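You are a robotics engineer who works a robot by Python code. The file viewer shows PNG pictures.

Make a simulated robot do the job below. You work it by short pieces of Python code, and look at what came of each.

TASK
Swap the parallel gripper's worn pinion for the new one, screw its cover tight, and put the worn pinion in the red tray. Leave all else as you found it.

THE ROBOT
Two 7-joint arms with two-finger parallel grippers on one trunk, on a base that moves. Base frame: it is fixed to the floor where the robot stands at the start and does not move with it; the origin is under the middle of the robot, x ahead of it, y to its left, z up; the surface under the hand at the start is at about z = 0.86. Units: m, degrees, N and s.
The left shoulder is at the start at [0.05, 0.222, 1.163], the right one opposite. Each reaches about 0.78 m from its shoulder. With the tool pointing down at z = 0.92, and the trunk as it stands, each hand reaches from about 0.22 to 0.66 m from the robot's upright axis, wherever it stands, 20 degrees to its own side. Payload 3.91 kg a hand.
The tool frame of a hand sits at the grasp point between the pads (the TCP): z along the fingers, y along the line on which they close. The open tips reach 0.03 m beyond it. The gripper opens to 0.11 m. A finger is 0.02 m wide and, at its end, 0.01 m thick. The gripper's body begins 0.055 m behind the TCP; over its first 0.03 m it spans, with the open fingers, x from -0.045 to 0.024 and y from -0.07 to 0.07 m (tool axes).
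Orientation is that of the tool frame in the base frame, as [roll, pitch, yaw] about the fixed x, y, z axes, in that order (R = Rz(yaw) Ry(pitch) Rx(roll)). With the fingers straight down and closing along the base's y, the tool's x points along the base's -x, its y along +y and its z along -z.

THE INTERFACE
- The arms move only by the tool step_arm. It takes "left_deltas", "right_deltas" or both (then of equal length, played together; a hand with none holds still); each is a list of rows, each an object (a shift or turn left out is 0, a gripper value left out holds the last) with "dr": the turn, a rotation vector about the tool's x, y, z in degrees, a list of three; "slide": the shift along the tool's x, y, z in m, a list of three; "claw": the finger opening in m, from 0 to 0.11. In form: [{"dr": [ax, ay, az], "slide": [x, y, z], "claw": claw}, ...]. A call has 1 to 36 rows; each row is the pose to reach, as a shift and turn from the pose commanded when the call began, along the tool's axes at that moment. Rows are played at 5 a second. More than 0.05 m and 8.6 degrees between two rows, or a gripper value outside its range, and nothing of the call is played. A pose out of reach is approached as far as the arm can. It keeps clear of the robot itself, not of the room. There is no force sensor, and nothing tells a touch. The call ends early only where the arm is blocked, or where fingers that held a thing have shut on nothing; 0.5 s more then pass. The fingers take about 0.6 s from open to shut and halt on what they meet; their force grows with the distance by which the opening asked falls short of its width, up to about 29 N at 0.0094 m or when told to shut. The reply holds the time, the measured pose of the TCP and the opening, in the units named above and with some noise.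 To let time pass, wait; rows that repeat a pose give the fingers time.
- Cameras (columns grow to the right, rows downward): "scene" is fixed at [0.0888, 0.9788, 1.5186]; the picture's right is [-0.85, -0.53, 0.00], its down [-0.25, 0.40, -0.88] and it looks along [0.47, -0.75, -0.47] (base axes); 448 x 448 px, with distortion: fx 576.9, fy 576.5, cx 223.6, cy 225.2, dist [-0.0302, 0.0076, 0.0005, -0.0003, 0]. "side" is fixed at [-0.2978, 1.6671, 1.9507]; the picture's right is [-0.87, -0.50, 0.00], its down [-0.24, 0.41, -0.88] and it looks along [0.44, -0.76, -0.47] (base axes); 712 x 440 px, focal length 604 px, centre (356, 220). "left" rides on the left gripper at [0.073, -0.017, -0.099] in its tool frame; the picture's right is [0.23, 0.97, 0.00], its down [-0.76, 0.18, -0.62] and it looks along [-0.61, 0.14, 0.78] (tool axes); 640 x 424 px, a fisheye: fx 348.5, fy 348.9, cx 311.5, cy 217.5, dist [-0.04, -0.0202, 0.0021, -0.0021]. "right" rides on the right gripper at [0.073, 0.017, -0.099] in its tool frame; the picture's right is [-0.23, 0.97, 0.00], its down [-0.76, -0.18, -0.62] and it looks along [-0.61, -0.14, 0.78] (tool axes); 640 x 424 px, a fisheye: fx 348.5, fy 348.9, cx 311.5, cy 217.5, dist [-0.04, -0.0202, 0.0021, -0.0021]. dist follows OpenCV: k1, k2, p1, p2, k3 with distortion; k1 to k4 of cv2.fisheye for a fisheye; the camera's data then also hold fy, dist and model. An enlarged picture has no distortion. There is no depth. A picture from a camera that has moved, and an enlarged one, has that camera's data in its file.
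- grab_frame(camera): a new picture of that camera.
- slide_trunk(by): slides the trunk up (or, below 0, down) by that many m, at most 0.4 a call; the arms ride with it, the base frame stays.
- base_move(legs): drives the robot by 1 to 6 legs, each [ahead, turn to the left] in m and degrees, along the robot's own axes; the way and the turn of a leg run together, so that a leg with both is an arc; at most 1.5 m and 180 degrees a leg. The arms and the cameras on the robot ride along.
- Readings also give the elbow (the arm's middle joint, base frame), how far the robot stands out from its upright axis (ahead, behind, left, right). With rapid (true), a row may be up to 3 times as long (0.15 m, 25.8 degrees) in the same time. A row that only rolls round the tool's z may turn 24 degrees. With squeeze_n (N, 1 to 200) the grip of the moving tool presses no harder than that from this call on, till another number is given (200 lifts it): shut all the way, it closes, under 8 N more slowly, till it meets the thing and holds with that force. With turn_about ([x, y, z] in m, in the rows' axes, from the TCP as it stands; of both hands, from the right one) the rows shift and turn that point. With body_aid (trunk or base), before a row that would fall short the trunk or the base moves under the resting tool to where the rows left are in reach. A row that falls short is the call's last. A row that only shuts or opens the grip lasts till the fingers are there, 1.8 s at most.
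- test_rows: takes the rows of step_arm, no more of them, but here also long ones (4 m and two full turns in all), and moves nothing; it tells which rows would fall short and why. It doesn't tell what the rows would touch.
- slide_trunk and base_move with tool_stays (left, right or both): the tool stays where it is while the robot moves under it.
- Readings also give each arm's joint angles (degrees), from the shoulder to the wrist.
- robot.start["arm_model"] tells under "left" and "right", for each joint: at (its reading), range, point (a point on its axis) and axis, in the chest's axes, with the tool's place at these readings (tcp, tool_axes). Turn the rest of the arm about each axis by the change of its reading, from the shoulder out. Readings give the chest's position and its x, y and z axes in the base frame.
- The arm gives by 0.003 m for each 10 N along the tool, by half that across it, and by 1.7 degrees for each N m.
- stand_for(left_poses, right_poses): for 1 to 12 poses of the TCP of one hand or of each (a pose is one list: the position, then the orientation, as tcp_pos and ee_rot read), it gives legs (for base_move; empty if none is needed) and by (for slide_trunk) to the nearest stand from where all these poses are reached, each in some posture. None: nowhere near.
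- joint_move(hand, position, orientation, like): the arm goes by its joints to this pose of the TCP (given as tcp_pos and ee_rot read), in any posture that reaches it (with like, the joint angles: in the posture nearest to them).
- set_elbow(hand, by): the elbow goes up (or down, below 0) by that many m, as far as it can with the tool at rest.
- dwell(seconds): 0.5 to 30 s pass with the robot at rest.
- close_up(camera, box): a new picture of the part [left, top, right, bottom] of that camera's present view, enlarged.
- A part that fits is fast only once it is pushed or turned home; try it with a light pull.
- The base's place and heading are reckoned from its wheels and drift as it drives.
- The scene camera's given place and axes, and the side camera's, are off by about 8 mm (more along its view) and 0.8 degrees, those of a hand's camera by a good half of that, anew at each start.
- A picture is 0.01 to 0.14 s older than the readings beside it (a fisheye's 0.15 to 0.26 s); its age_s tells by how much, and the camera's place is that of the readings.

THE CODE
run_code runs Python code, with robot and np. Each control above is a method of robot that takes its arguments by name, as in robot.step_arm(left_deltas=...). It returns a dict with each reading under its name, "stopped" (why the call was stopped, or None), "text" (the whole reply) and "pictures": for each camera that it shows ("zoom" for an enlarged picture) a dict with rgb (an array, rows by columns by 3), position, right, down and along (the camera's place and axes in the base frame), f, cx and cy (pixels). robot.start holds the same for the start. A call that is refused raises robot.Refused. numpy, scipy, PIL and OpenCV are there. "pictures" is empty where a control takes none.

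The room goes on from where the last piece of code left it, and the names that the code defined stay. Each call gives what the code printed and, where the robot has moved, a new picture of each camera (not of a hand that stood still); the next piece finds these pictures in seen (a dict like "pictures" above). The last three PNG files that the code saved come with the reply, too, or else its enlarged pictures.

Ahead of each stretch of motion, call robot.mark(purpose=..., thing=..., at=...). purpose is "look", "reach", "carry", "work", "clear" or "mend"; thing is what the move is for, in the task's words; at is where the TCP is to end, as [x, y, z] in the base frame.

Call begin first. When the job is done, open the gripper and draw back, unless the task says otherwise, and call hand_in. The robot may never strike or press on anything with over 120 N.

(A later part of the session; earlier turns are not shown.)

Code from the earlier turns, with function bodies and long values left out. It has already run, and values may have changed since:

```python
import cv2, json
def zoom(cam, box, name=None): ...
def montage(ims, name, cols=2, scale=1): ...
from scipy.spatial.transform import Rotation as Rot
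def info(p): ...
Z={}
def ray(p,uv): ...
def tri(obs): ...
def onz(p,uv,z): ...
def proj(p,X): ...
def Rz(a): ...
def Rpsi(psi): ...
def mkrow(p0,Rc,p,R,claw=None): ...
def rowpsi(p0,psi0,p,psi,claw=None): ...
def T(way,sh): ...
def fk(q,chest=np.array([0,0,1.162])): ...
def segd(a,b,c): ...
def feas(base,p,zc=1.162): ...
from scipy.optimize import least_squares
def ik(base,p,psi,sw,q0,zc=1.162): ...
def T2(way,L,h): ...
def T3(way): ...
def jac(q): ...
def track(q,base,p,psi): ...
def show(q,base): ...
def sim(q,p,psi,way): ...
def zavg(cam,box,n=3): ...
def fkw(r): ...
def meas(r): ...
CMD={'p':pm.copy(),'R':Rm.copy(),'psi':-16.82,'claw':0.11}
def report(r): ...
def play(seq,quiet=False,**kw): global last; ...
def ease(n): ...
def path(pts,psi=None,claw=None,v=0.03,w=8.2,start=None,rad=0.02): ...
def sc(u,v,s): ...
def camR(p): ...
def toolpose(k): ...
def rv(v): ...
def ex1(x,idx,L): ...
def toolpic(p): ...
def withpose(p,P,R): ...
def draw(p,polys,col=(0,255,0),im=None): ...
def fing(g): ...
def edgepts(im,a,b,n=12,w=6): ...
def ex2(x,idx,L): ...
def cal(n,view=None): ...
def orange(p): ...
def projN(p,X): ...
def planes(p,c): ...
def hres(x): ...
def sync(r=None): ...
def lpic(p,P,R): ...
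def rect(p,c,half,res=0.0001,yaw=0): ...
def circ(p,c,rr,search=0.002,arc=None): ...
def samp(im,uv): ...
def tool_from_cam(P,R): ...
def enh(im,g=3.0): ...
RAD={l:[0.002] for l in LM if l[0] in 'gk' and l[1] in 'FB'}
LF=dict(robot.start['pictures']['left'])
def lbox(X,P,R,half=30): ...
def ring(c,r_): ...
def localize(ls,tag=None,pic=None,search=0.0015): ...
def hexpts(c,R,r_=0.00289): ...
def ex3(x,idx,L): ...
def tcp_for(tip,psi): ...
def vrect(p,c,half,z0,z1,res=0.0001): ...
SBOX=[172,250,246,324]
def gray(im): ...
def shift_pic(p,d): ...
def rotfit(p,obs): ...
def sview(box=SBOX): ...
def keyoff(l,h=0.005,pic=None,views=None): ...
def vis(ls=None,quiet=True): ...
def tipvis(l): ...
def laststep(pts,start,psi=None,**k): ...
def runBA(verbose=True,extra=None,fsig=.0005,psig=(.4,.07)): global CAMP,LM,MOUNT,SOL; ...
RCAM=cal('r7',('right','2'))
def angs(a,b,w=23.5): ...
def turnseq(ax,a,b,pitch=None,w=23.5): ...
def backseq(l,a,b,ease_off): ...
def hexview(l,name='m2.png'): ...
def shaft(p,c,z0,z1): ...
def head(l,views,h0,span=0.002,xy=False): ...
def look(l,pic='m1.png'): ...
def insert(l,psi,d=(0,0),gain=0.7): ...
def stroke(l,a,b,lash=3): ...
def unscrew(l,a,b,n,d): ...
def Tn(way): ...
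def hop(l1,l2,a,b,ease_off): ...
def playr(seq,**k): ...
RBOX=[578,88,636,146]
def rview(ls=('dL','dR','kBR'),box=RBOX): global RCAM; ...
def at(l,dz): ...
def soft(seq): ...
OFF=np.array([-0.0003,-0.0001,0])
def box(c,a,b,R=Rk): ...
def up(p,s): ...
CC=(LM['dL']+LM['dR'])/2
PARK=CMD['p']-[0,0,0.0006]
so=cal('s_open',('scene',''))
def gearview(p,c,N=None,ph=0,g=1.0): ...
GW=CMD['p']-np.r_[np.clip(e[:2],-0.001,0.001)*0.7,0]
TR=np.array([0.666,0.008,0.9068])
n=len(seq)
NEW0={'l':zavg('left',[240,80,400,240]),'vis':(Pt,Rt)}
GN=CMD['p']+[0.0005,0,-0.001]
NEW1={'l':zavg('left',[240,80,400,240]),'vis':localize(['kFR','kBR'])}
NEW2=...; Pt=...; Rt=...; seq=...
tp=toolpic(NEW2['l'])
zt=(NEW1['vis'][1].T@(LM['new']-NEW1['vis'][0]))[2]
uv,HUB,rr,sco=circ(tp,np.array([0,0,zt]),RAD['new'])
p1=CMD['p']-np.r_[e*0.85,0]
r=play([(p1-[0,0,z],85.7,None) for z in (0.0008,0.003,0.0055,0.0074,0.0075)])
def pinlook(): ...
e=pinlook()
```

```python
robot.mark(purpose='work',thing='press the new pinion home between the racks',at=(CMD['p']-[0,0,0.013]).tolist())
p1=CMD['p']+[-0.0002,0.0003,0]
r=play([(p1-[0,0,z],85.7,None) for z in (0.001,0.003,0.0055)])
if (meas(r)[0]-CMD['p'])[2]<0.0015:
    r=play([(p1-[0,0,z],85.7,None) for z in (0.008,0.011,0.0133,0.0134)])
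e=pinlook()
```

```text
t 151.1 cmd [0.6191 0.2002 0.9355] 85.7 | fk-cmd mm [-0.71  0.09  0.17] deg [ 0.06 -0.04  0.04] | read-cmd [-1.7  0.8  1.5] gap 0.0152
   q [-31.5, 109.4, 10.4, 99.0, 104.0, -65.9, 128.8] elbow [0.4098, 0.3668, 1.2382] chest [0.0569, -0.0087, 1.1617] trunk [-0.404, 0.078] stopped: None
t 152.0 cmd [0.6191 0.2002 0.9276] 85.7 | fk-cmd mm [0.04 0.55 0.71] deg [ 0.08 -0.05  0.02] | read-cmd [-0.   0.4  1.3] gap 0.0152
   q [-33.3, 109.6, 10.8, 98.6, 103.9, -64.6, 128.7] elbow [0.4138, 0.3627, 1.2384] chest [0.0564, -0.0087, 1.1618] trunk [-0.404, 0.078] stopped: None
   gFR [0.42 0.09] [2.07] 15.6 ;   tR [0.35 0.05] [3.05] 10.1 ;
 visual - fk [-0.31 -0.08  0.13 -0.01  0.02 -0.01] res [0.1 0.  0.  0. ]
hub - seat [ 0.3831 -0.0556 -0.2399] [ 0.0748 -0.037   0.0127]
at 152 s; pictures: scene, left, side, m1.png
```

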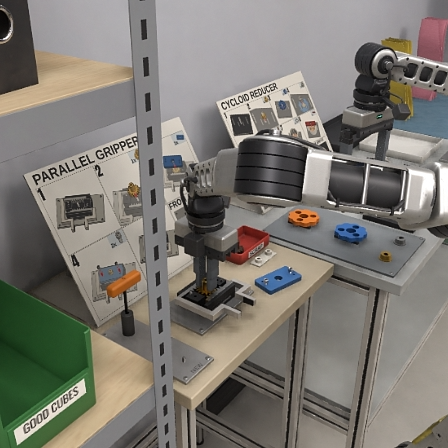

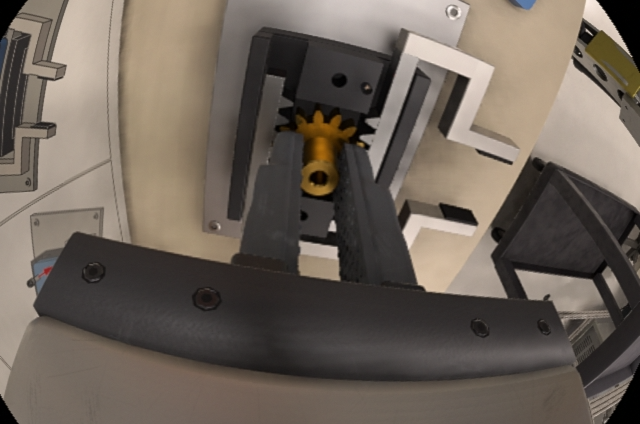

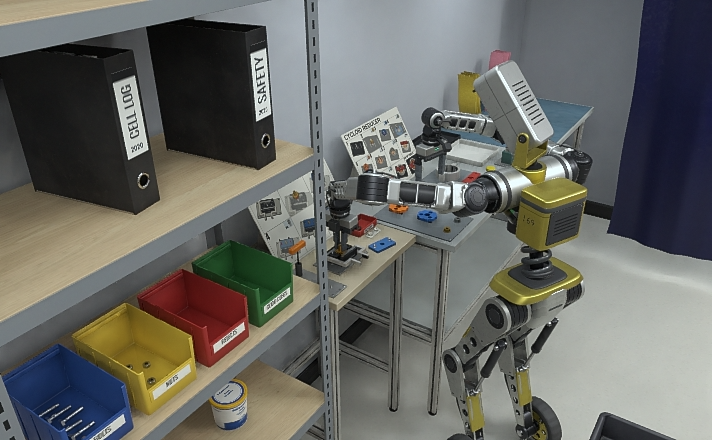

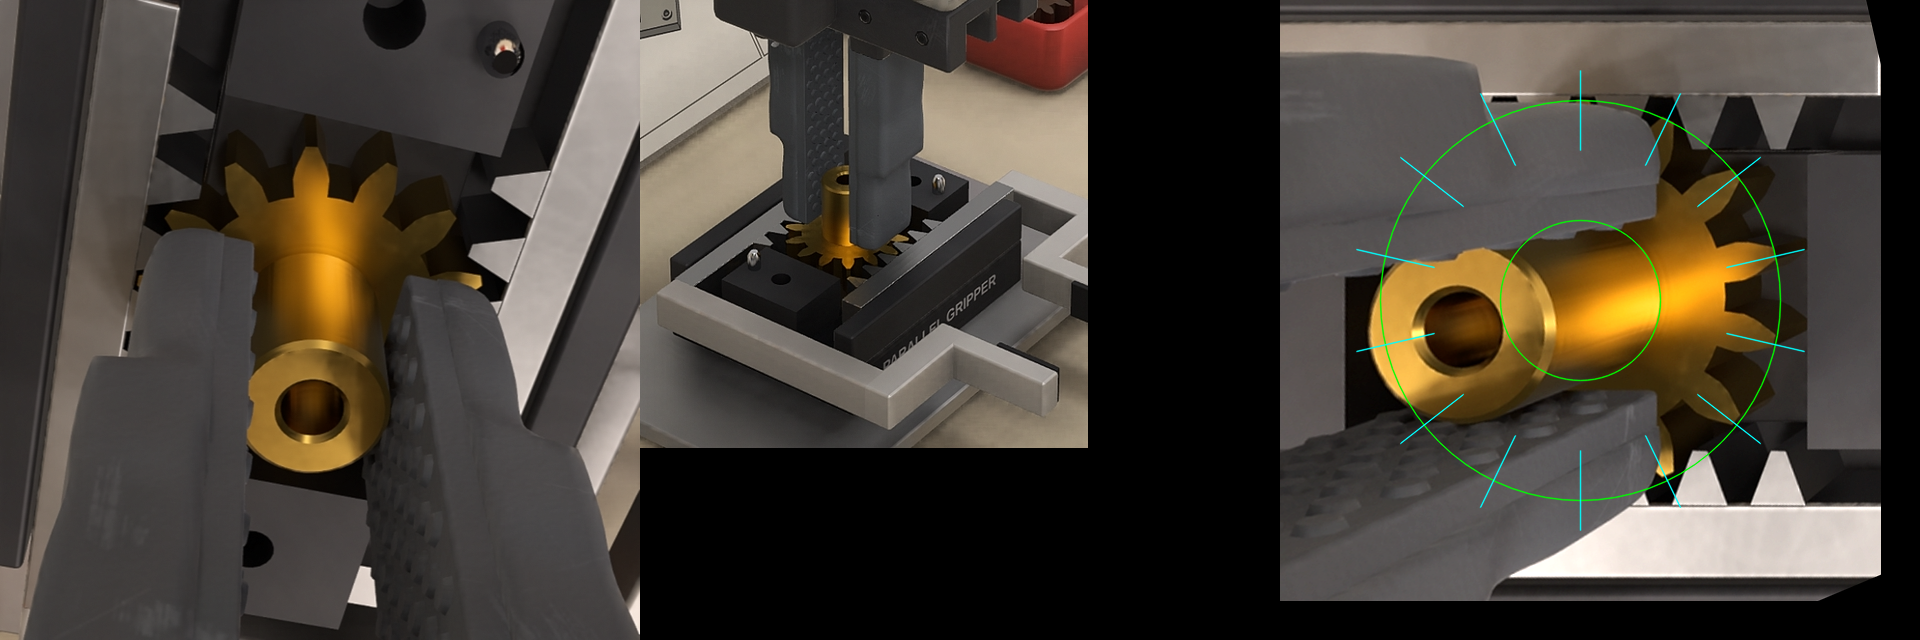

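```python
robot.mark(purpose='clear',thing='new pinion',at=(CMD['p']+[0,0,0.04]).tolist())
r=play([(CMD['p'],85.7,0.04)])
GP=PARK+[0,0,0.0012]
robot.mark(purpose='reach',thing='cover',at=GP.tolist())
seq=soft(path([[CMD['p'][0],CMD['p'][1],0.97],[GP[0],GP[1],0.95],GP],psi=70,v=0.025,rad=0.018)); n=len(seq)
seq=[(p,85.7+(70-85.7)*min(1,(85.7-a)/15.7/0.8),float(np.interp(i/n,[0.15,0.5],[0.04,0.072]))) for i,(p,a,c) in enumerate(seq)]
r=play(seq)
Z['s_newin']=zavg('scene',SBOX); sn=cal('s_newin',('scene',''))
for p in (so,sn):
    uv,c,rr,sco=circ(p,LM['worn'],[0.0033]); print(uv,rr)
def cover_in_hand(z0,pic=None):
    """cover pose in the tool frame from its two dowel holes and its bore"""
    loc={'dR':np.array([0.034,0.0105,0]),'dL':np.array([-0.034,-0.0105,0]),'c':np.zeros(3)}; out={}
    for k,v in loc.items():
        X=v+[0,0,z0]; u,w=proj(toolpic(LF),X); z=toolpic(zoom('left',[int(u-35),int(w-35),int(u+35),int(w+35)]))
        uv,c,rr,sco=circ(z,X,[0.0085 if k=='c' else 0.00235],0.002); out[k]=(z,uv,c,rr); print(k,c*1000,rr,round(sco,1))
    return out
o=cover_in_hand(0.0215)
montage([zoom('left',[190,20,450,280])['rgb'],zoom('scene',[235,235,309,309])['rgb']],'m1.png'); montage([Z['s_open']['rgb'],Z['s_newin']['rgb']],'m2.png',scale=2)
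print(Rpsi(85.7).T@(LM['dR']-CC))
```

```text
t 152.6 cmd [0.6191 0.2002 0.9276] 85.7 | fk-cmd mm [-0.3   0.48 -1.03] deg [ 0.03 -0.01  0.02] | read-cmd [0.8 0.6 0.4] gap 0.0408
   q [-33.6, 109.6, 10.8, 98.6, 103.9, -64.3, 128.7] elbow [0.413, 0.3642, 1.2374] chest [0.0568, -0.0087, 1.1616] trunk [-0.404, 0.078] stopped: None
t 155.7 cmd [0.535  0.06   0.8916] 70.0 | fk-cmd mm [-0.51 -0.28 -0.7 ] deg [ 0.21  0.09 -0.08] | read-cmd [-0.9 -1.2 -0.9] gap 0.0722
   q [-52.0, 130.8, 22.5, 115.0, 100.3, -48.3, 147.1] elbow [0.4676, 0.2656, 1.2699] chest [0.0568, -0.0088, 1.1617] trunk [-0.404, 0.078] stopped: None
[207.1442 179.1387] [3.188]
[206.272  179.3864] [3.1658]
dR [33.9752  9.6299 21.5   ] [2.3789] 9.4
dL [-34.1162 -11.0136  21.5   ] [2.3654] 9.5
c [-0.0861 -0.7086 21.5   ] [8.466] 9.2
[ 0.034   0.0106 -0.    ]
at 156 s; pictures: scene, left, side, m1.png, m2.png
```

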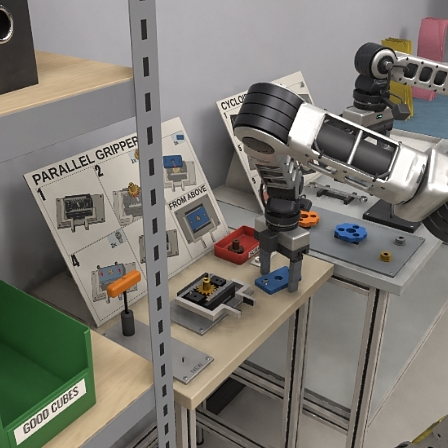

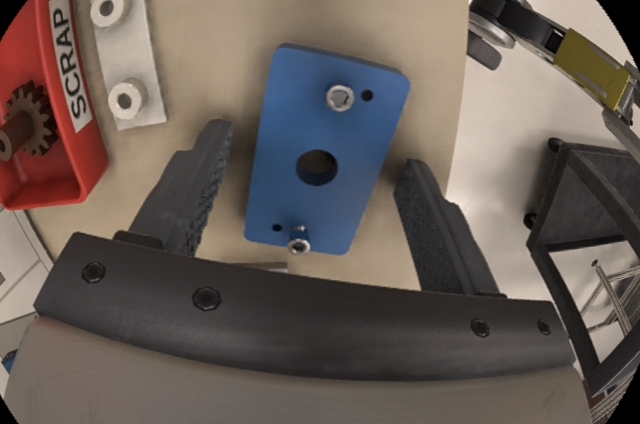

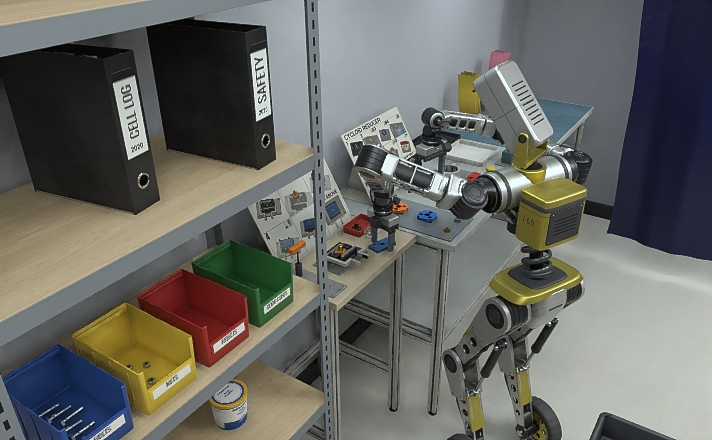

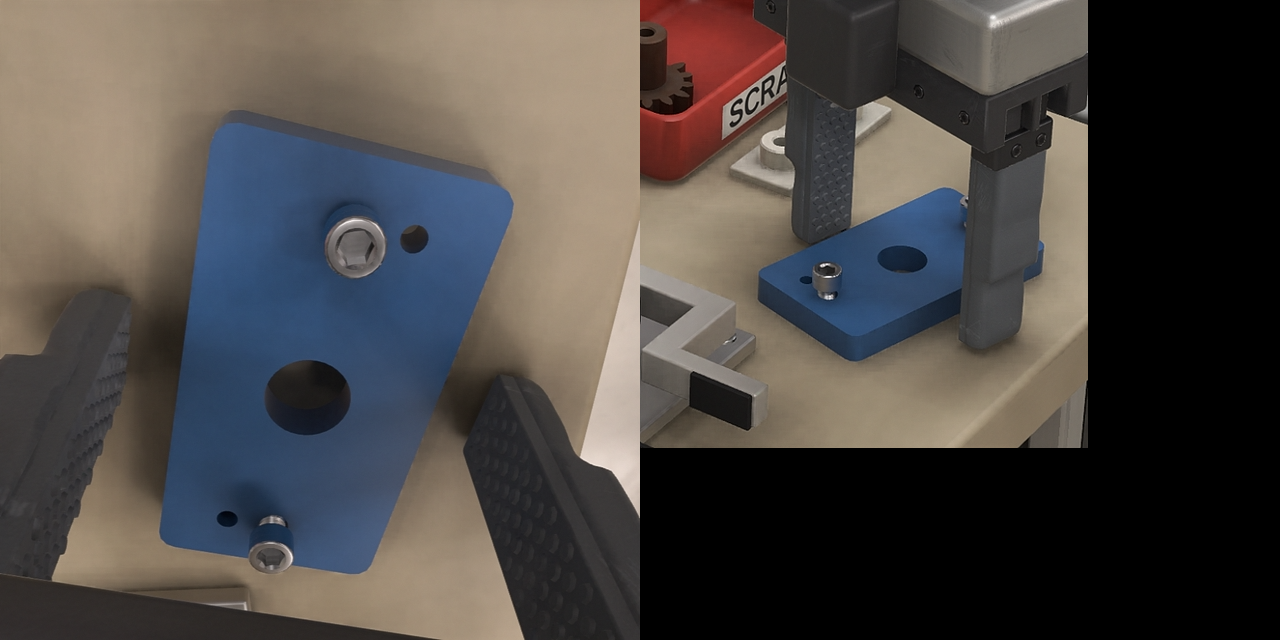

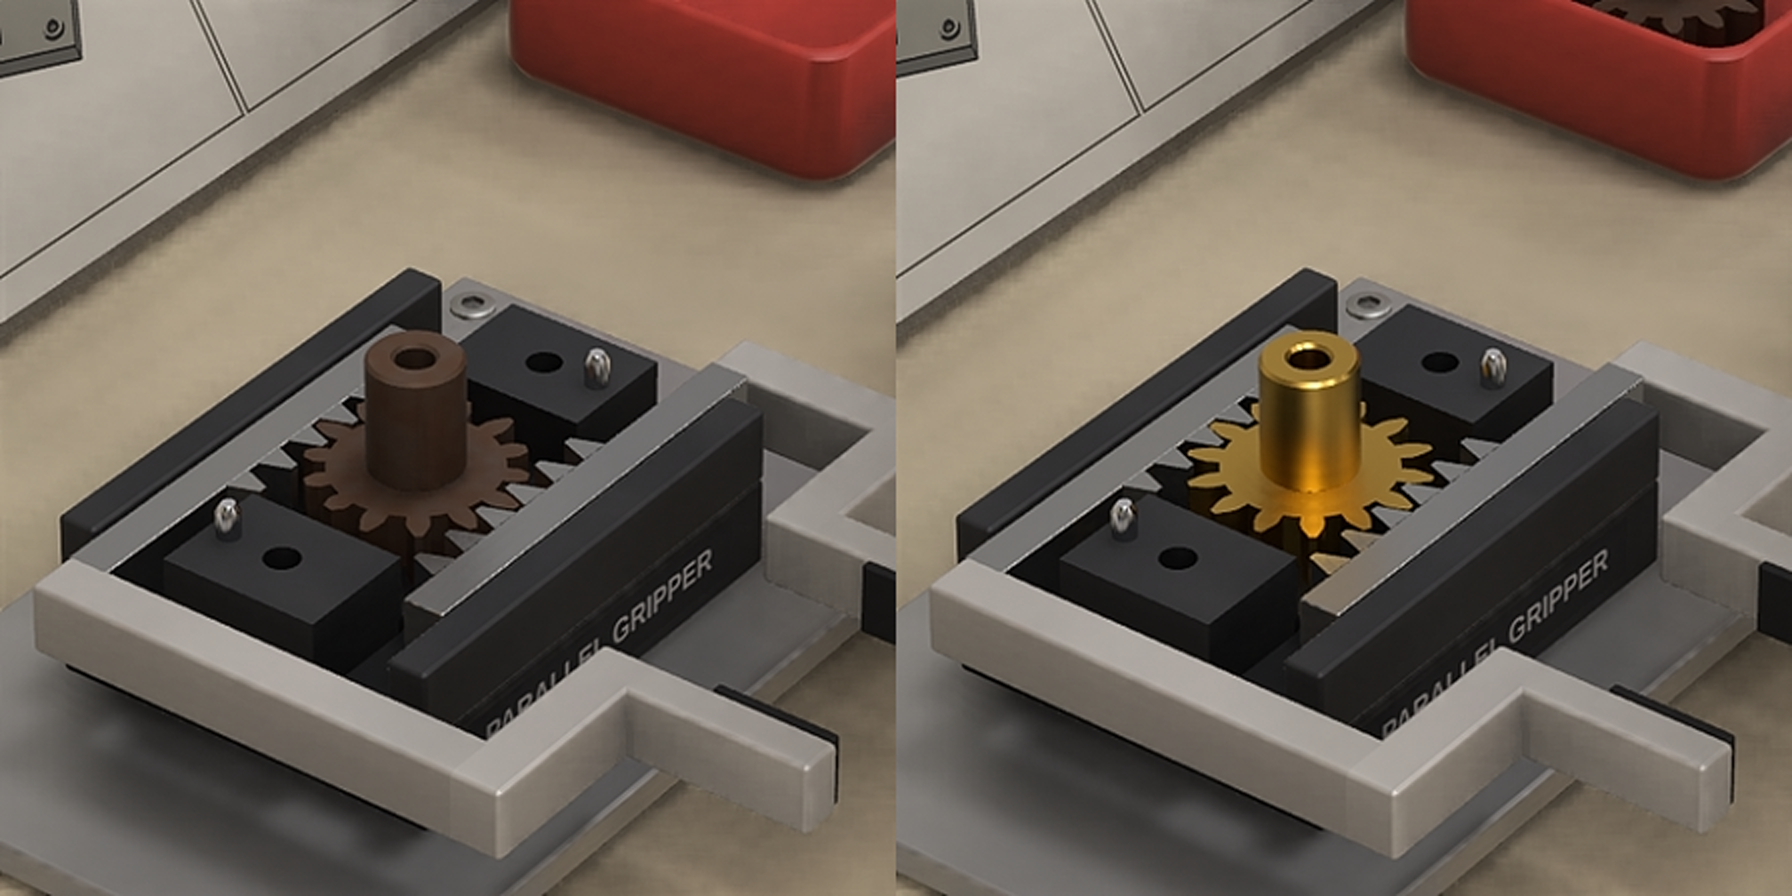

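```python
r=play([(GP,70,0.0)])
assert 0.048<r['left_finger_gap']<0.051
GC2=np.array([CC[0],CC[1],0.9061+0.0215])+[0.0003,-0.0004,0]
robot.mark(purpose='carry',thing='cover back onto the gripper',at=GC2.tolist())
seq=path([GP+[0,0,0.02]],v=0.008)[:-2]; s0=seq[-1][0]
s2=soft(path([[GP[0],GP[1],0.966],[GC2[0],GC2[1],0.968],GC2+[0,0,0.022]],psi=85.7,start=(s0,70,0),v=0.02,rad=0.016))
seq+=[(p,70+15.7*min(1,(a-70)/15.7/0.85),None) for p,a,c in s2]
r=play(seq)
o=cover_in_hand(0.0215)
LOC={'dR':np.array([0.034,0.0105,0]),'dL':np.array([-0.034,-0.0105,0]),'c':np.zeros(3)}
def fitcover(o):
    f=lambda x: np.concatenate([projN(o[k][0],x[:3]/1000+Rz(x[3])@LOC[k])-o[k][1] for k in o])
    s=least_squares(f,[0,0,21.5,0]); print('cover in hand',s.x,np.round(s.fun,1)); return s.x
CH=fitcover(o)
def coverlook():
    Pt,Rt=localize(['gFR']); 
    for k,l in (('dR',LM['dR']),('dL',LM['dL'])): print(k,(Pt+Rt@(CH[:3]/1000+Rz(CH[3])@LOC[k])-l)*1000)
    ctr=Pt+Rt@(CH[:3]/1000); dz=ctr-CC
    sp=sview(); rp=rview(('kBR',)); out=[]
    for k,c0,rr in (('dL',LM['dL'],0.00235),('c',CC,0.0085),('dR',LM['dR'],0.00235)):
        ob=[]
        for p in (sp,rp):
            uv,c,r_,sco=circ(p,c0+dz,[rr],0.002); ob.append((p,uv)); print('    ',k,np.round((c-c0)*1000,2),np.round(r_,2),round(sco,1))
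        X,e=tri(ob); print('  stereo',k,np.round((X-c0)*1000,2),e)
    montage([zoom('left',[190,20,450,280])['rgb'],sp['rgb'],rp['rgb']],'m1.png',cols=3); return dz
dz=coverlook()
```

```text
t 156.6 cmd [0.535  0.06   0.8916] 70 | fk-cmd mm [-0.61  0.21 -1.21] deg [-0.   -0.07 -0.15] | read-cmd [-0.8 -1.1 -1.1] gap 0.0495
   q [-51.9, 130.6, 22.3, 115.2, 99.9, -48.0, 147.2] elbow [0.4717, 0.2684, 1.2706] chest [0.0568, -0.0087, 1.1617] trunk [-0.404, 0.078] stopped: None
t 160.2 cmd [0.619  0.2002 0.9496] 85.7 | fk-cmd mm [0.01 0.22 0.63] deg [-0.01  0.07  0.07] | read-cmd [1.5 0.2 0.2] gap 0.0495
   q [-28.3, 110.0, 9.1, 99.0, 105.4, -67.7, 128.2] elbow [0.4099, 0.368, 1.2462] chest [0.0569, -0.0087, 1.1617] trunk [-0.404, 0.078] stopped: None
dR [33.5352 10.4666 21.5   ] [2.3976] 11.0
dL [-35.3271 -10.3039  21.5   ] [2.3939] 9.9
c [-0.903   0.0783 21.5   ] [8.5671] 10.6
cover in hand [-0.1697 -0.1206 20.2453 -0.3776] [-0.   0.  -0.   0.   0.1 -0.1]
   gFR [ 0.43 -0.15] [2.05] 16.2 ;
 visual - fk [-0.32  0.13  0.11  0.    0.02 -0.02] res [0.1 0. ]
dR [ 0.4165  0.018  24.0615]
dL [-0.2225  0.1983 24.022 ]
right view residual [-0.  0.]
     dL [ 0.52 -0.28 24.04] [2.38] 6.5
     dL [ 2.71  2.72 24.04] [2.32] 8.8
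  stereo dL [ 0.43  0.63 25.32] [0.8, 0.8]
     c [ 0.82 -0.43 24.04] [8.45] 6.7
     c [ 2.86  2.38 24.04] [8.49] 7.8
  stereo c [ 0.72  0.56 25.3 ] [0.8, 0.8]
     dR [ 1.15  1.57 24.04] [2.37] 2.5
     dR [ 2.99  2.01 24.04] [2.34] 9.7
  stereo dR [ 1.83  1.34 24.32] [0.7, 0.7]
at 160 s; pictures: scene, left, side, m1.png
```

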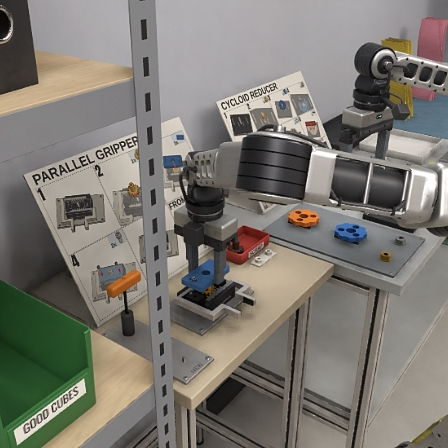

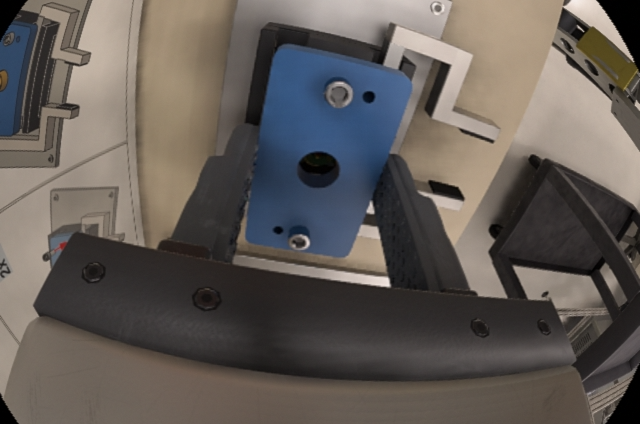

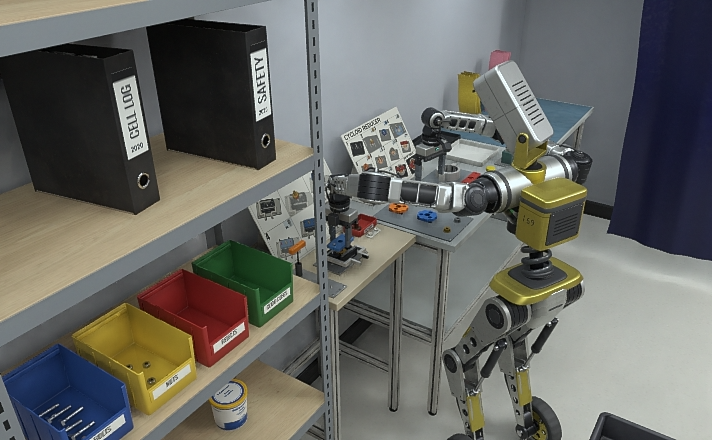

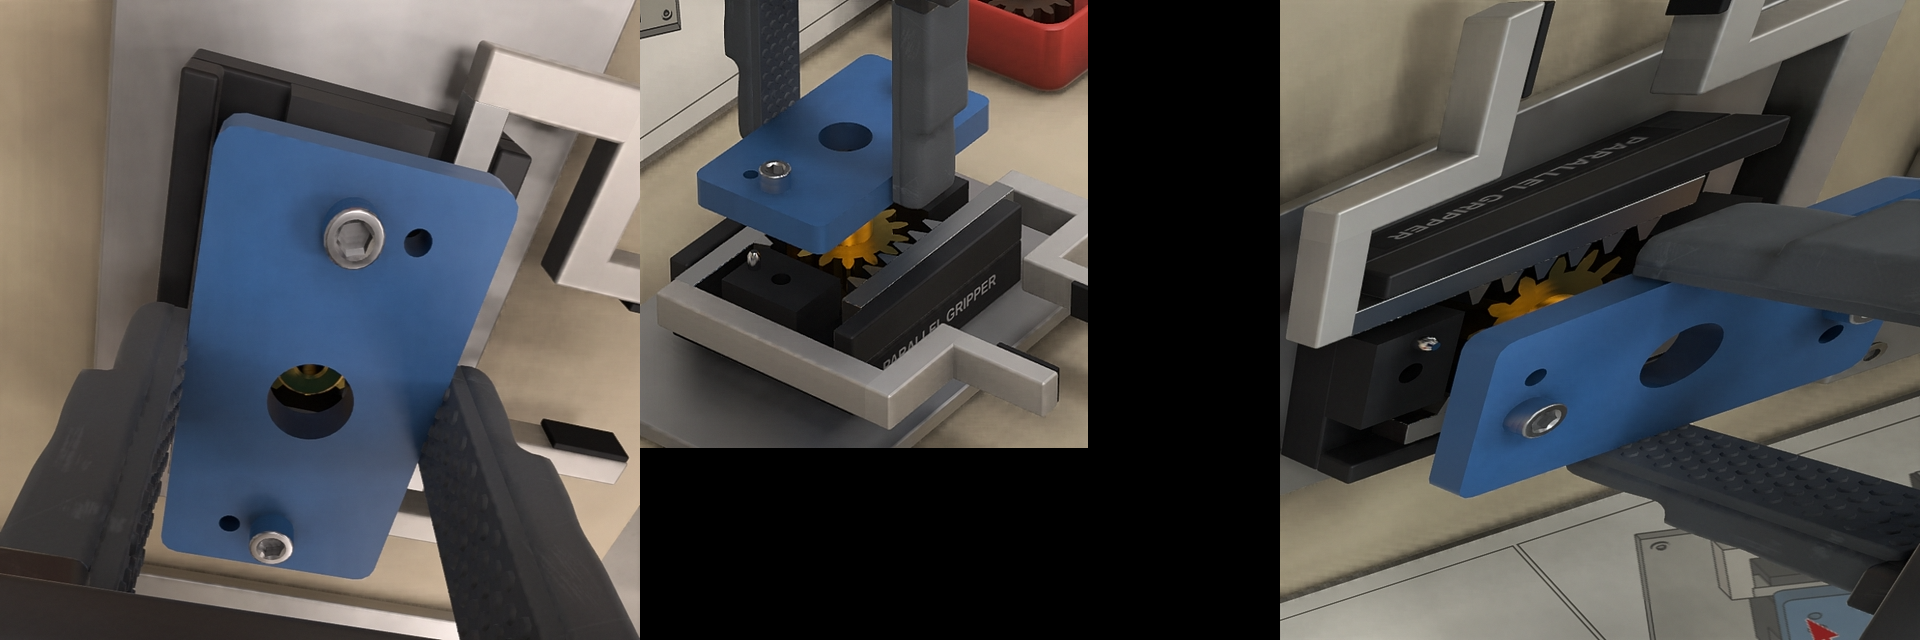

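```python
p1=CMD['p']+[-0.0001,0,0]
r=play([(p1-[0,0,z],85.3,None) for z in (0.0015,0.004,0.0065,0.009)])
if (meas(r)[0]-CMD['p'])[2]<0.0017:
    r=play([(p1-[0,0,z],85.3,None) for z in (0.012,0.0145,0.0159,0.016)])
def coverlook():
    Pt,Rt=localize(['gFR']); 
    for k,l in (('dR',LM['dR']),('dL',LM['dL'])): print(k,(Pt+Rt@(CH[:3]/1000+Rz(CH[3])@LOC[k])-l)*1000)
    dz=Pt+Rt@(CH[:3]/1000)-CC; sp=sview(); rp=withpose(zoom('right',RBOX),RCAM['position'],camR(RCAM))
    X,e=tri([(p,circ(p,LM['dL']+dz,[0.00235],0.002)[0]) for p in (sp,rp)]); print('  stereo dL',np.round((X-LM['dL'])*1000,2),e)
    montage([zoom('left',[190,20,450,280])['rgb'],sp['rgb'],rp['rgb']],'m1.png',cols=3); return dz
dz=coverlook()
```

```text
t 161.3 cmd [0.6189 0.2002 0.9406] 85.3 | fk-cmd mm [0.52 0.67 0.31] deg [-0.04  0.08 -0.1 ] | read-cmd [ 1.9 -0.3  1.1] gap 0.0495
   q [-30.3, 110.0, 9.5, 98.7, 105.1, -66.2, 127.6] elbow [0.4094, 0.3639, 1.2446] chest [0.0569, -0.0087, 1.1617] trunk [-0.404, 0.078] stopped: None
t 162.1 cmd [0.6189 0.2002 0.9336] 85.3 | fk-cmd mm [0.08 0.77 0.02] deg [-0.    0.14 -0.1 ] | read-cmd [0.7 0.3 0.3] gap 0.0495
   q [-31.8, 110.1, 9.7, 98.6, 104.9, -65.0, 127.7] elbow [0.4147, 0.3628, 1.2396] chest [0.0569, -0.0087, 1.1617] trunk [-0.404, 0.078] stopped: None
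   gFR [-0.26  0.1 ] [2.07] 16.4 ;
 visual - fk [ 0.19 -0.09 -0.08 -0.   -0.01  0.01] res [-0. -0.]
dR [0.5682 0.4666 7.2637]
dL [0.5527 0.4037 7.2159]
  stereo dL [0.67 0.64 8.15] [0.4, 0.4]
at 162 s; pictures: scene, left, side, m1.png
```

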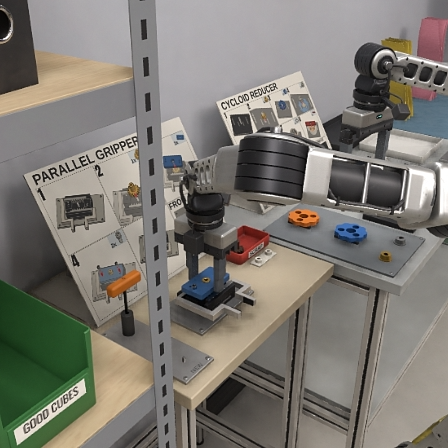

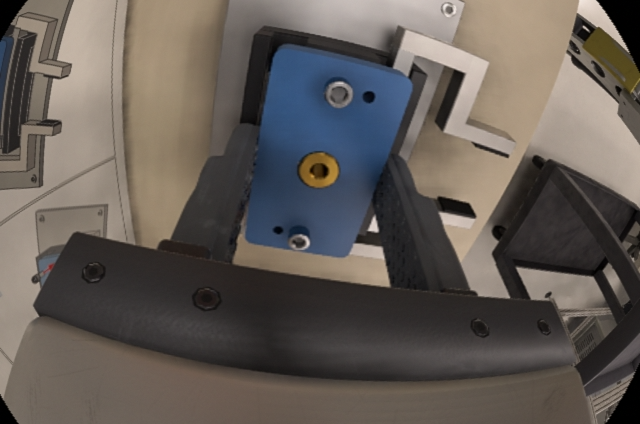

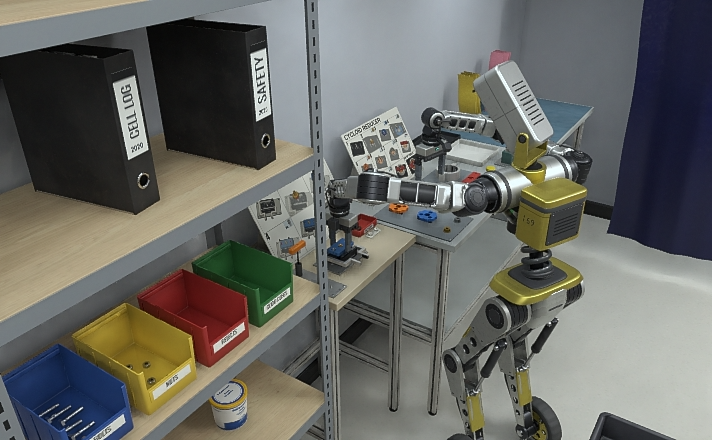

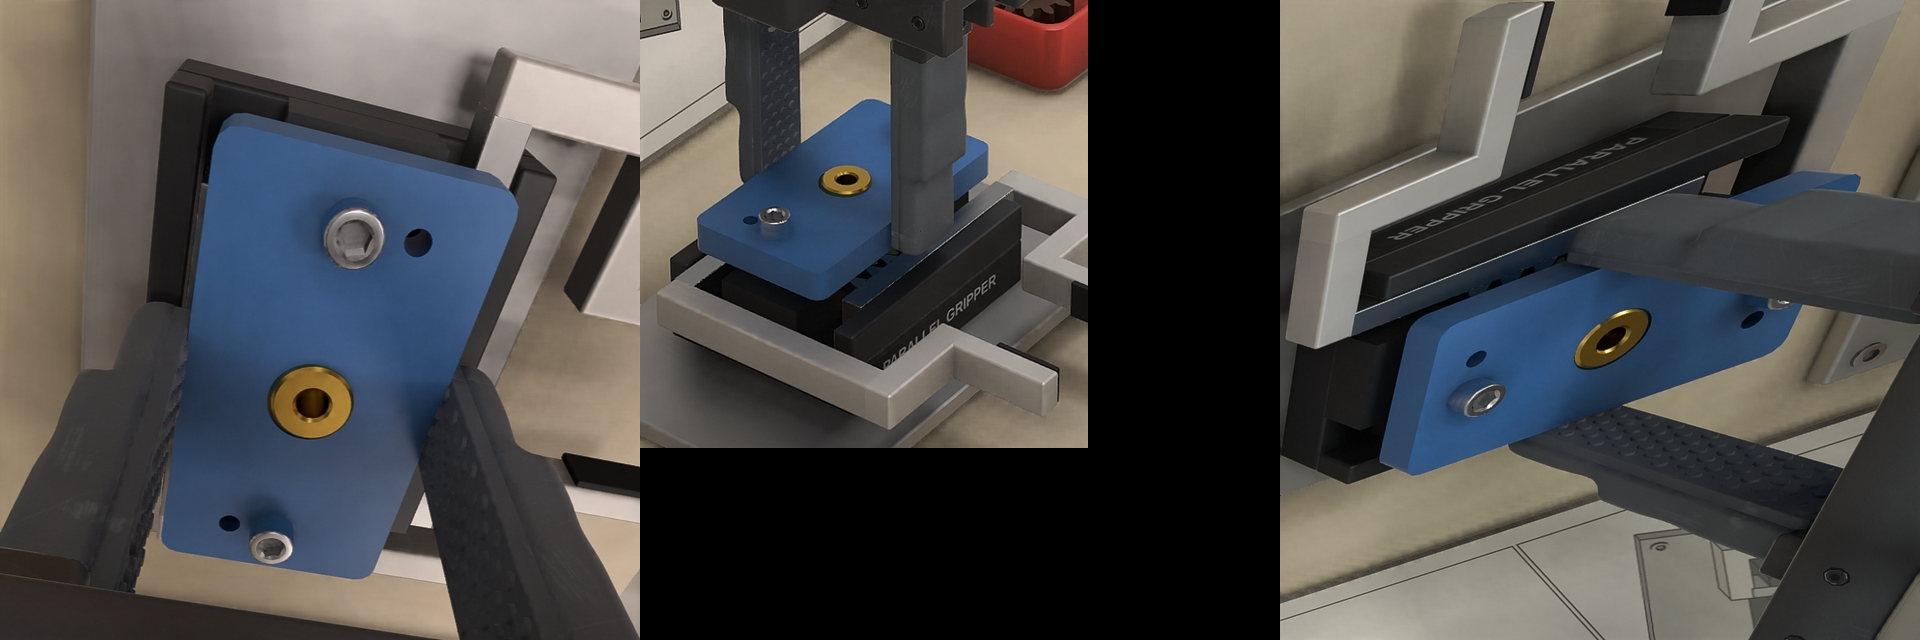

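```python
robot.mark(purpose='work',thing='press the cover home on its dowels',at=(CMD['p']-[0.0008,0.00045,0.0088]).tolist())
p1=CMD['p']+[-0.0008,-0.00045,0]
r=play([(p1-[0,0,z],85.3,None) for z in (0.0004,0.0018,0.0035,0.0055,0.0075,0.0087,0.0088)])
dz=coverlook()
```

```text
t 163.6 cmd [0.6181 0.1998 0.9248] 85.3 | fk-cmd mm [0.75 0.03 1.74] deg [-0.13 -0.02 -0.  ] | read-cmd [0.1 0.  2.2] gap 0.0495
   q [-33.4, 110.2, 10.1, 98.6, 104.6, -63.6, 128.1] elbow [0.4138, 0.3639, 1.2399] chest [0.0565, -0.0088, 1.1618] trunk [-0.404, 0.078] stopped: None
   gFR [ 0.19 -0.34] [2.08] 15.9 ;
 visual - fk [-0.14  0.31  0.05  0.01  0.01 -0.02] res [0.  0.1]
dR [ 0.1961 -0.3749  0.3489]
dL [ 0.0992 -0.4057  0.2259]
  stereo dL [-0.02 -0.46  0.18] [0.1, 0.1]
at 164 s; pictures: scene, left, side, m1.png
```

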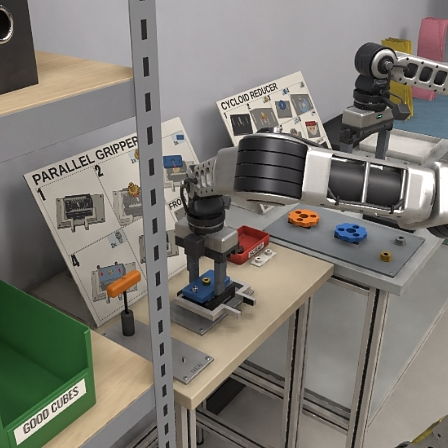

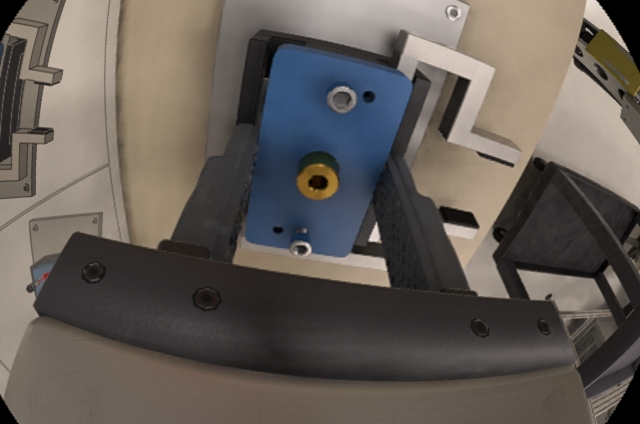

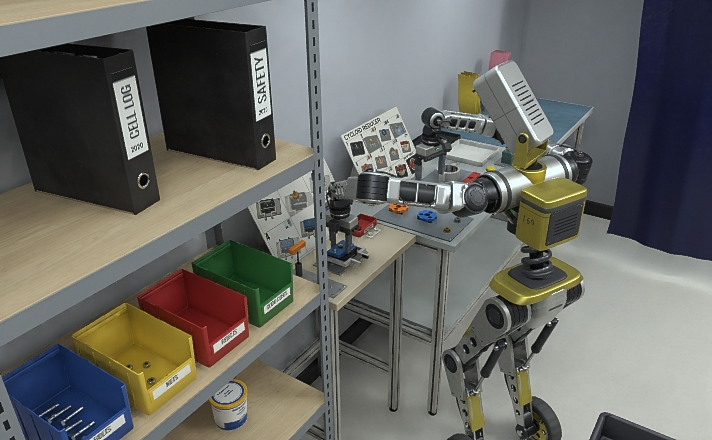

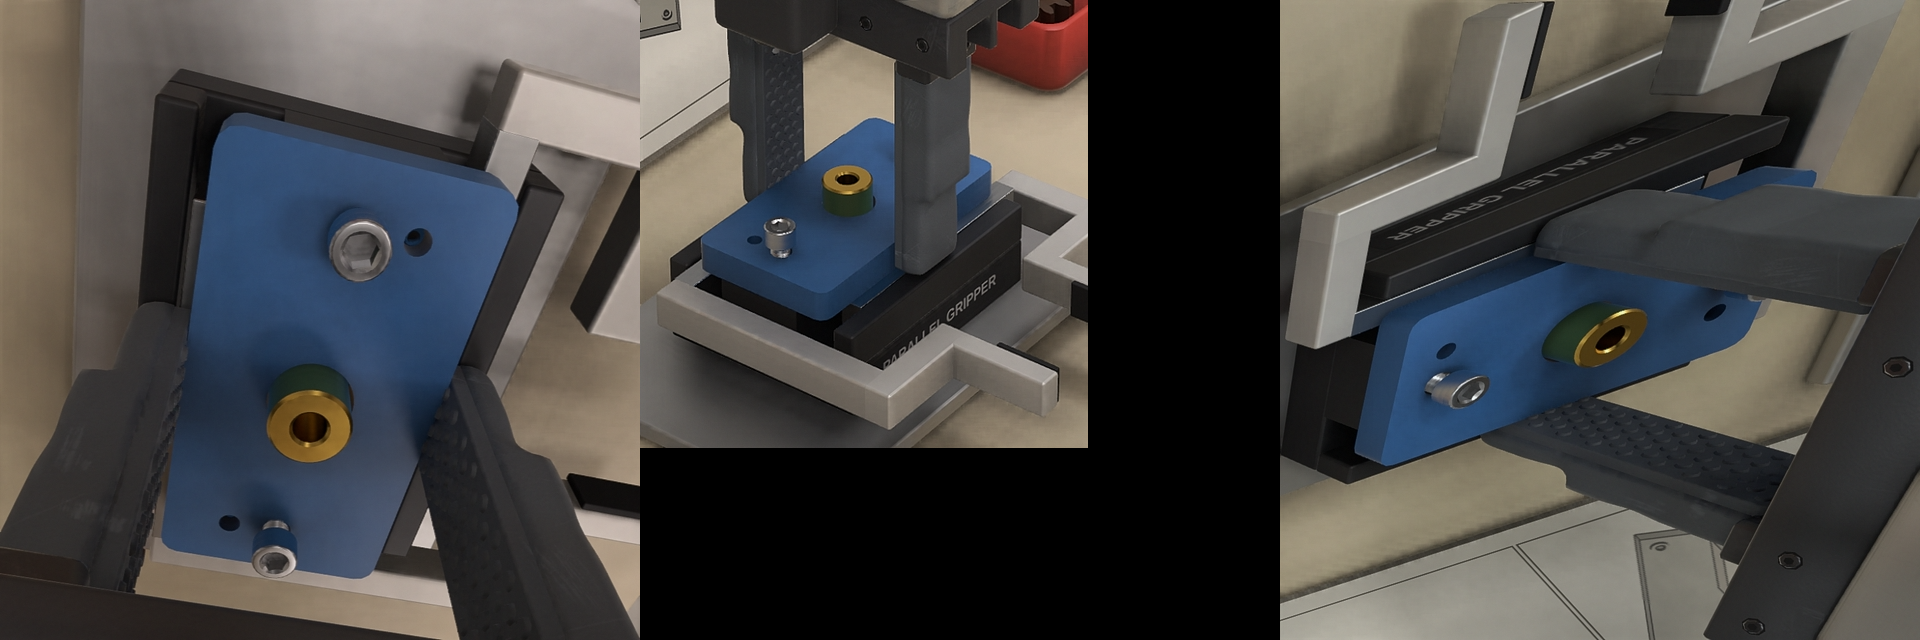

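```python
robot.mark(purpose='clear',thing='cover',at=(CMD['p']+[0,0,0.04]).tolist())
r=play([(CMD['p']+[0,0,0.0017],85.3,None),(CMD['p']+[0,0,0.0017],85.3,0.068)])
Pt,Rt=localize(['gFR','gBL']); ims=[]; HX={}
for l in ('sR','sL'):
    c=LM[l]+[0,0,0.004]; p=lpic(zavg('left',lbox(c,Pt,Rt)),Pt,Rt); uv,c2,rr,sco=circ(p,c,[0.0032]); print(l,(c2-c)*1000,rr); HX[l]=(p,c2)
    ims.append(enh(rect(p,c2,0.006,0.00002),1.4))
for l in ('dR','dL'):
    p=lpic(zoom('left',lbox(LM[l],Pt,Rt)),Pt,Rt); print(l,(circ(p,LM[l],RAD[l])[1]-LM[l])*1000)
montage(ims,'m1.png')
sp=sview([88,265,162,339]); c=orange(sp); Z['s_key2']=sp
montage([sp['rgb'],Z['Rs_key']['rgb'],sview()['rgb']],'m2.png',cols=3); print(c.mean(0),orange(Z['Rs_key']).mean(0))
```

```text
t 164.3 cmd [0.6181 0.1998 0.9265] 85.3 | fk-cmd mm [ 0.16  0.59 -0.44] deg [-0.    0.03 -0.07] | read-cmd [-0.   0.   0.5] gap 0.0682
   q [-33.3, 110.2, 9.9, 98.7, 104.5, -63.6, 128.1] elbow [0.4138, 0.3639, 1.2399] chest [0.0568, -0.0087, 1.1617] trunk [-0.404, 0.078] stopped: None
   gFR [-0.45  0.47] [2.07] 16.0 ;   gBL [-0.29  0.52] [2.06] 8.3 ;
 visual - fk [ 0.34 -0.43 -0.12 -0.01 -0.02  0.03] res [-0.  -0.1 -0.  -0. ]
sR [-0.9927 -1.1921  0.    ] [3.1946]
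sL [-0.1323  0.0403  0.    ] [3.2722]
dR [ 0.0644 -0.6015  0.    ]
dL [-0.0464 -0.8199  0.    ]
[215.8938 110.6766] [217.0149 111.6308]
at 164 s; pictures: scene, left, side, m1.png, m2.png
```

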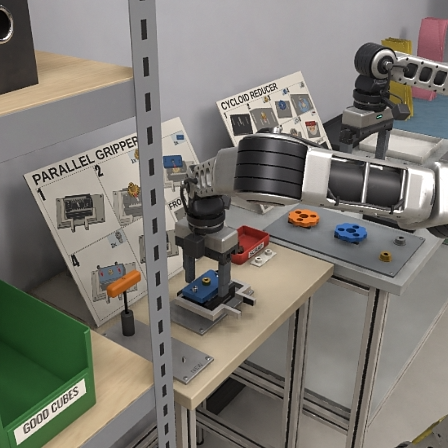

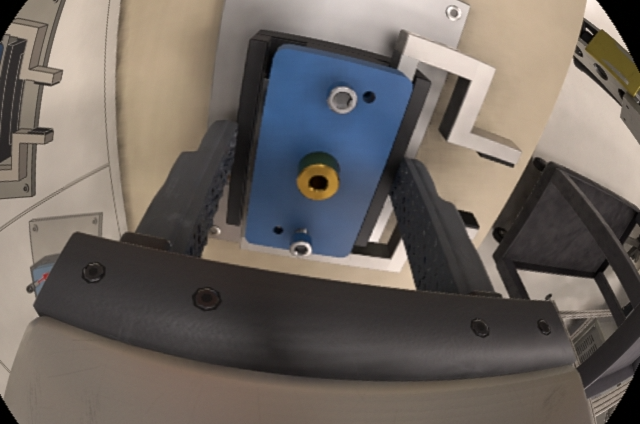

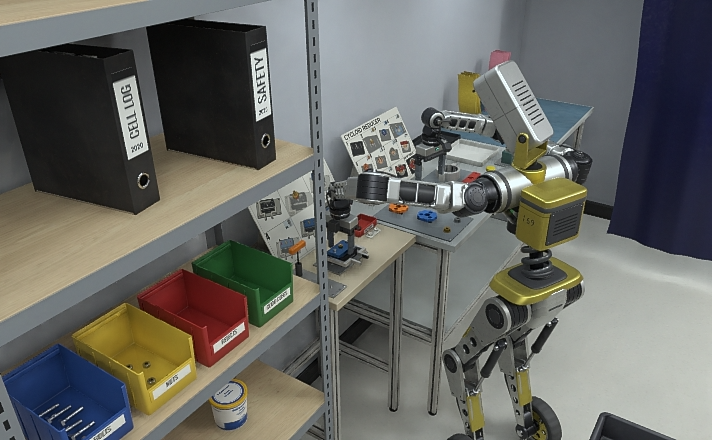

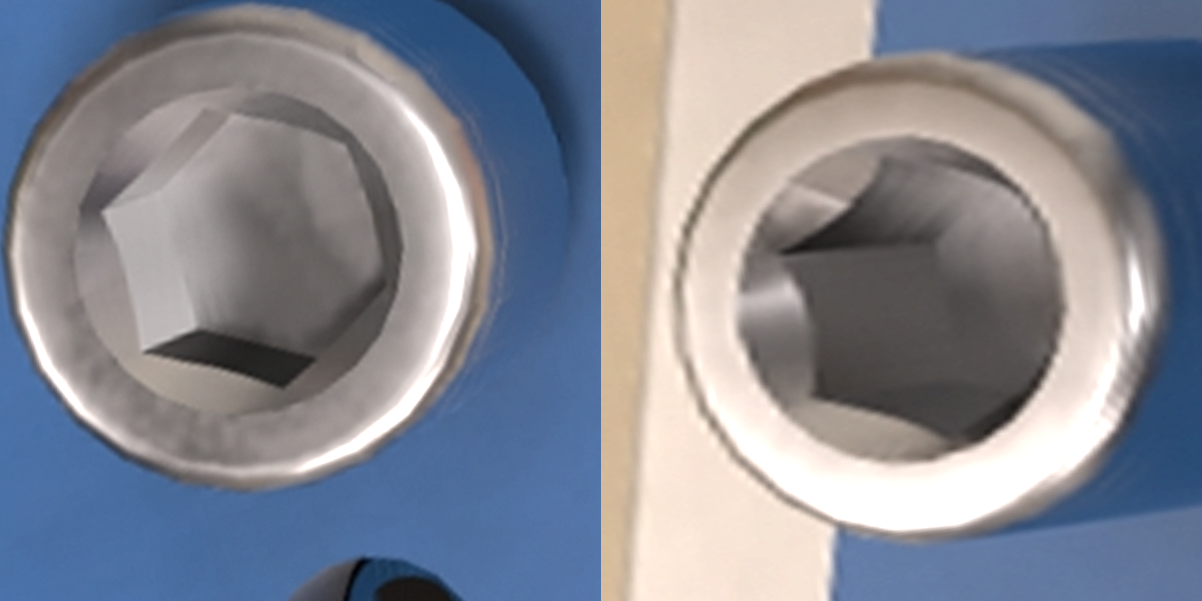

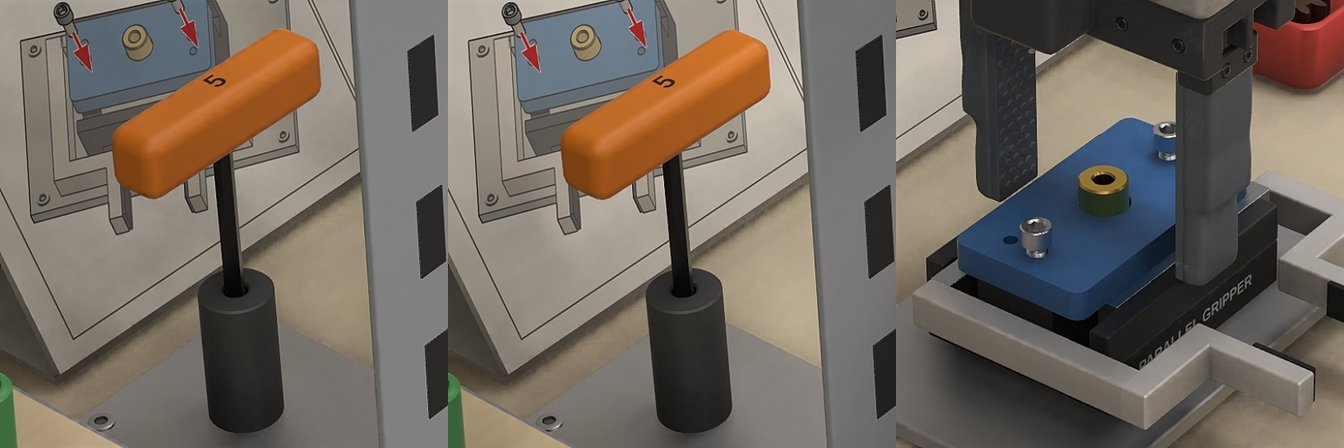

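```python
GK=np.array([0.6830,0.3563,0.9545])
robot.mark(purpose='reach',thing='hex key',at=GK.tolist())
w1_=GK+Rz(86)@[-0.065,0,0]+[0,0,0.02]
seq=soft(path([[CMD['p'][0],CMD['p'][1],0.968],w1_,GK],psi=85.8,v=0.022,rad=0.016)); n=len(seq)
seq=[(p,a,float(np.interp(i/n,[0.3,0.6],[0.068,0.05]))) for i,(p,a,c) in enumerate(seq)]
r=play(seq)
Pt,Rt=localize(['kBR','kFR','kFL','gFL']); print(Pt,Rot.from_matrix(Rt@Rpsi(85.8).T).as_rotvec(degrees=True))
zk=zavg('left',[200,40,420,300])
tpl=gray(Z['l4_key']['rgb'])[500:552,308:370]; m=cv2.matchTemplate(gray(zk['rgb']),tpl,cv2.TM_CCOEFF_NORMED); _,mv,_,ml=cv2.minMaxLoc(m); uv=(ml[0]+30.5,ml[1]+26)
K5=onz(lpic(zk,Pt,Rt),uv,LM['key5'][2]); print(mv,uv,'5 at',K5,'minus holder',(K5-LM['hold'])*1000,'in tool',Rt.T@(K5-Pt)*1000)
sp=sview(); rp=withpose(zoom('right',RBOX),RCAM['position'],camR(RCAM))
for l in ('dL','dR'): print(l,[(circ(p,LM[l],RAD[l])[1]-LM[l])*1000 for p in (sp,rp)])
print((circ(rp,LM['kBR'],RAD['kBR'])[1]-LM['kBR'])*1000)
montage([zk['rgb'],sp['rgb'],rp['rgb']],'m1.png',cols=3)
```

```text
t 167.2 cmd [0.683  0.3563 0.9545] 85.8 | fk-cmd mm [-0.98  0.94  0.46] deg [-0.01  0.12 -0.23] | read-cmd [-1.6  1.8 -1.1] gap 0.0501
   q [-31.9, 103.6, 10.3, 66.6, 110.1, -74.9, 94.4] elbow [0.3987, 0.3811, 1.2125] chest [0.0568, -0.0087, 1.1617] trunk [-0.404, 0.078] stopped: None
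   kBR [ 0.36 -0.54] [2.06] 8.7 ;   kFR [ 0.2  -0.66] [2.03] 13.5 ;   kFL [ 0.13 -0.57] [2.04] 14.8 ;   gFL [ 0.19 -0.7 ] [2.03] 12.9 ;
 visual - fk [-0.28  0.57 -0.24  0.03  0.02 -0.03] res [ 0.  -0.1  0.3  0.2 -0.  -0.2 -0.3  0.2]
[0.6817 0.3578 0.9547] [ 0.0186  0.1354 -0.2572]
0.9692840576171875 (337.5, 520) 5 at [0.6834 0.3558 0.9813] minus holder [ 1.1908 -0.2147 71.6954] in tool [  1.8255  -1.7924 -26.5834]
dL [array([-0.0114, -0.5363,  0.    ]), array([-0.0108, -0.276 ,  0.    ])]
dR [array([ 0.019 , -0.5725,  0.    ]), array([-0.0046, -0.3017,  0.    ])]
[0.06   0.0927 0.    ]
at 167 s; pictures: scene, left, side, m1.png
```

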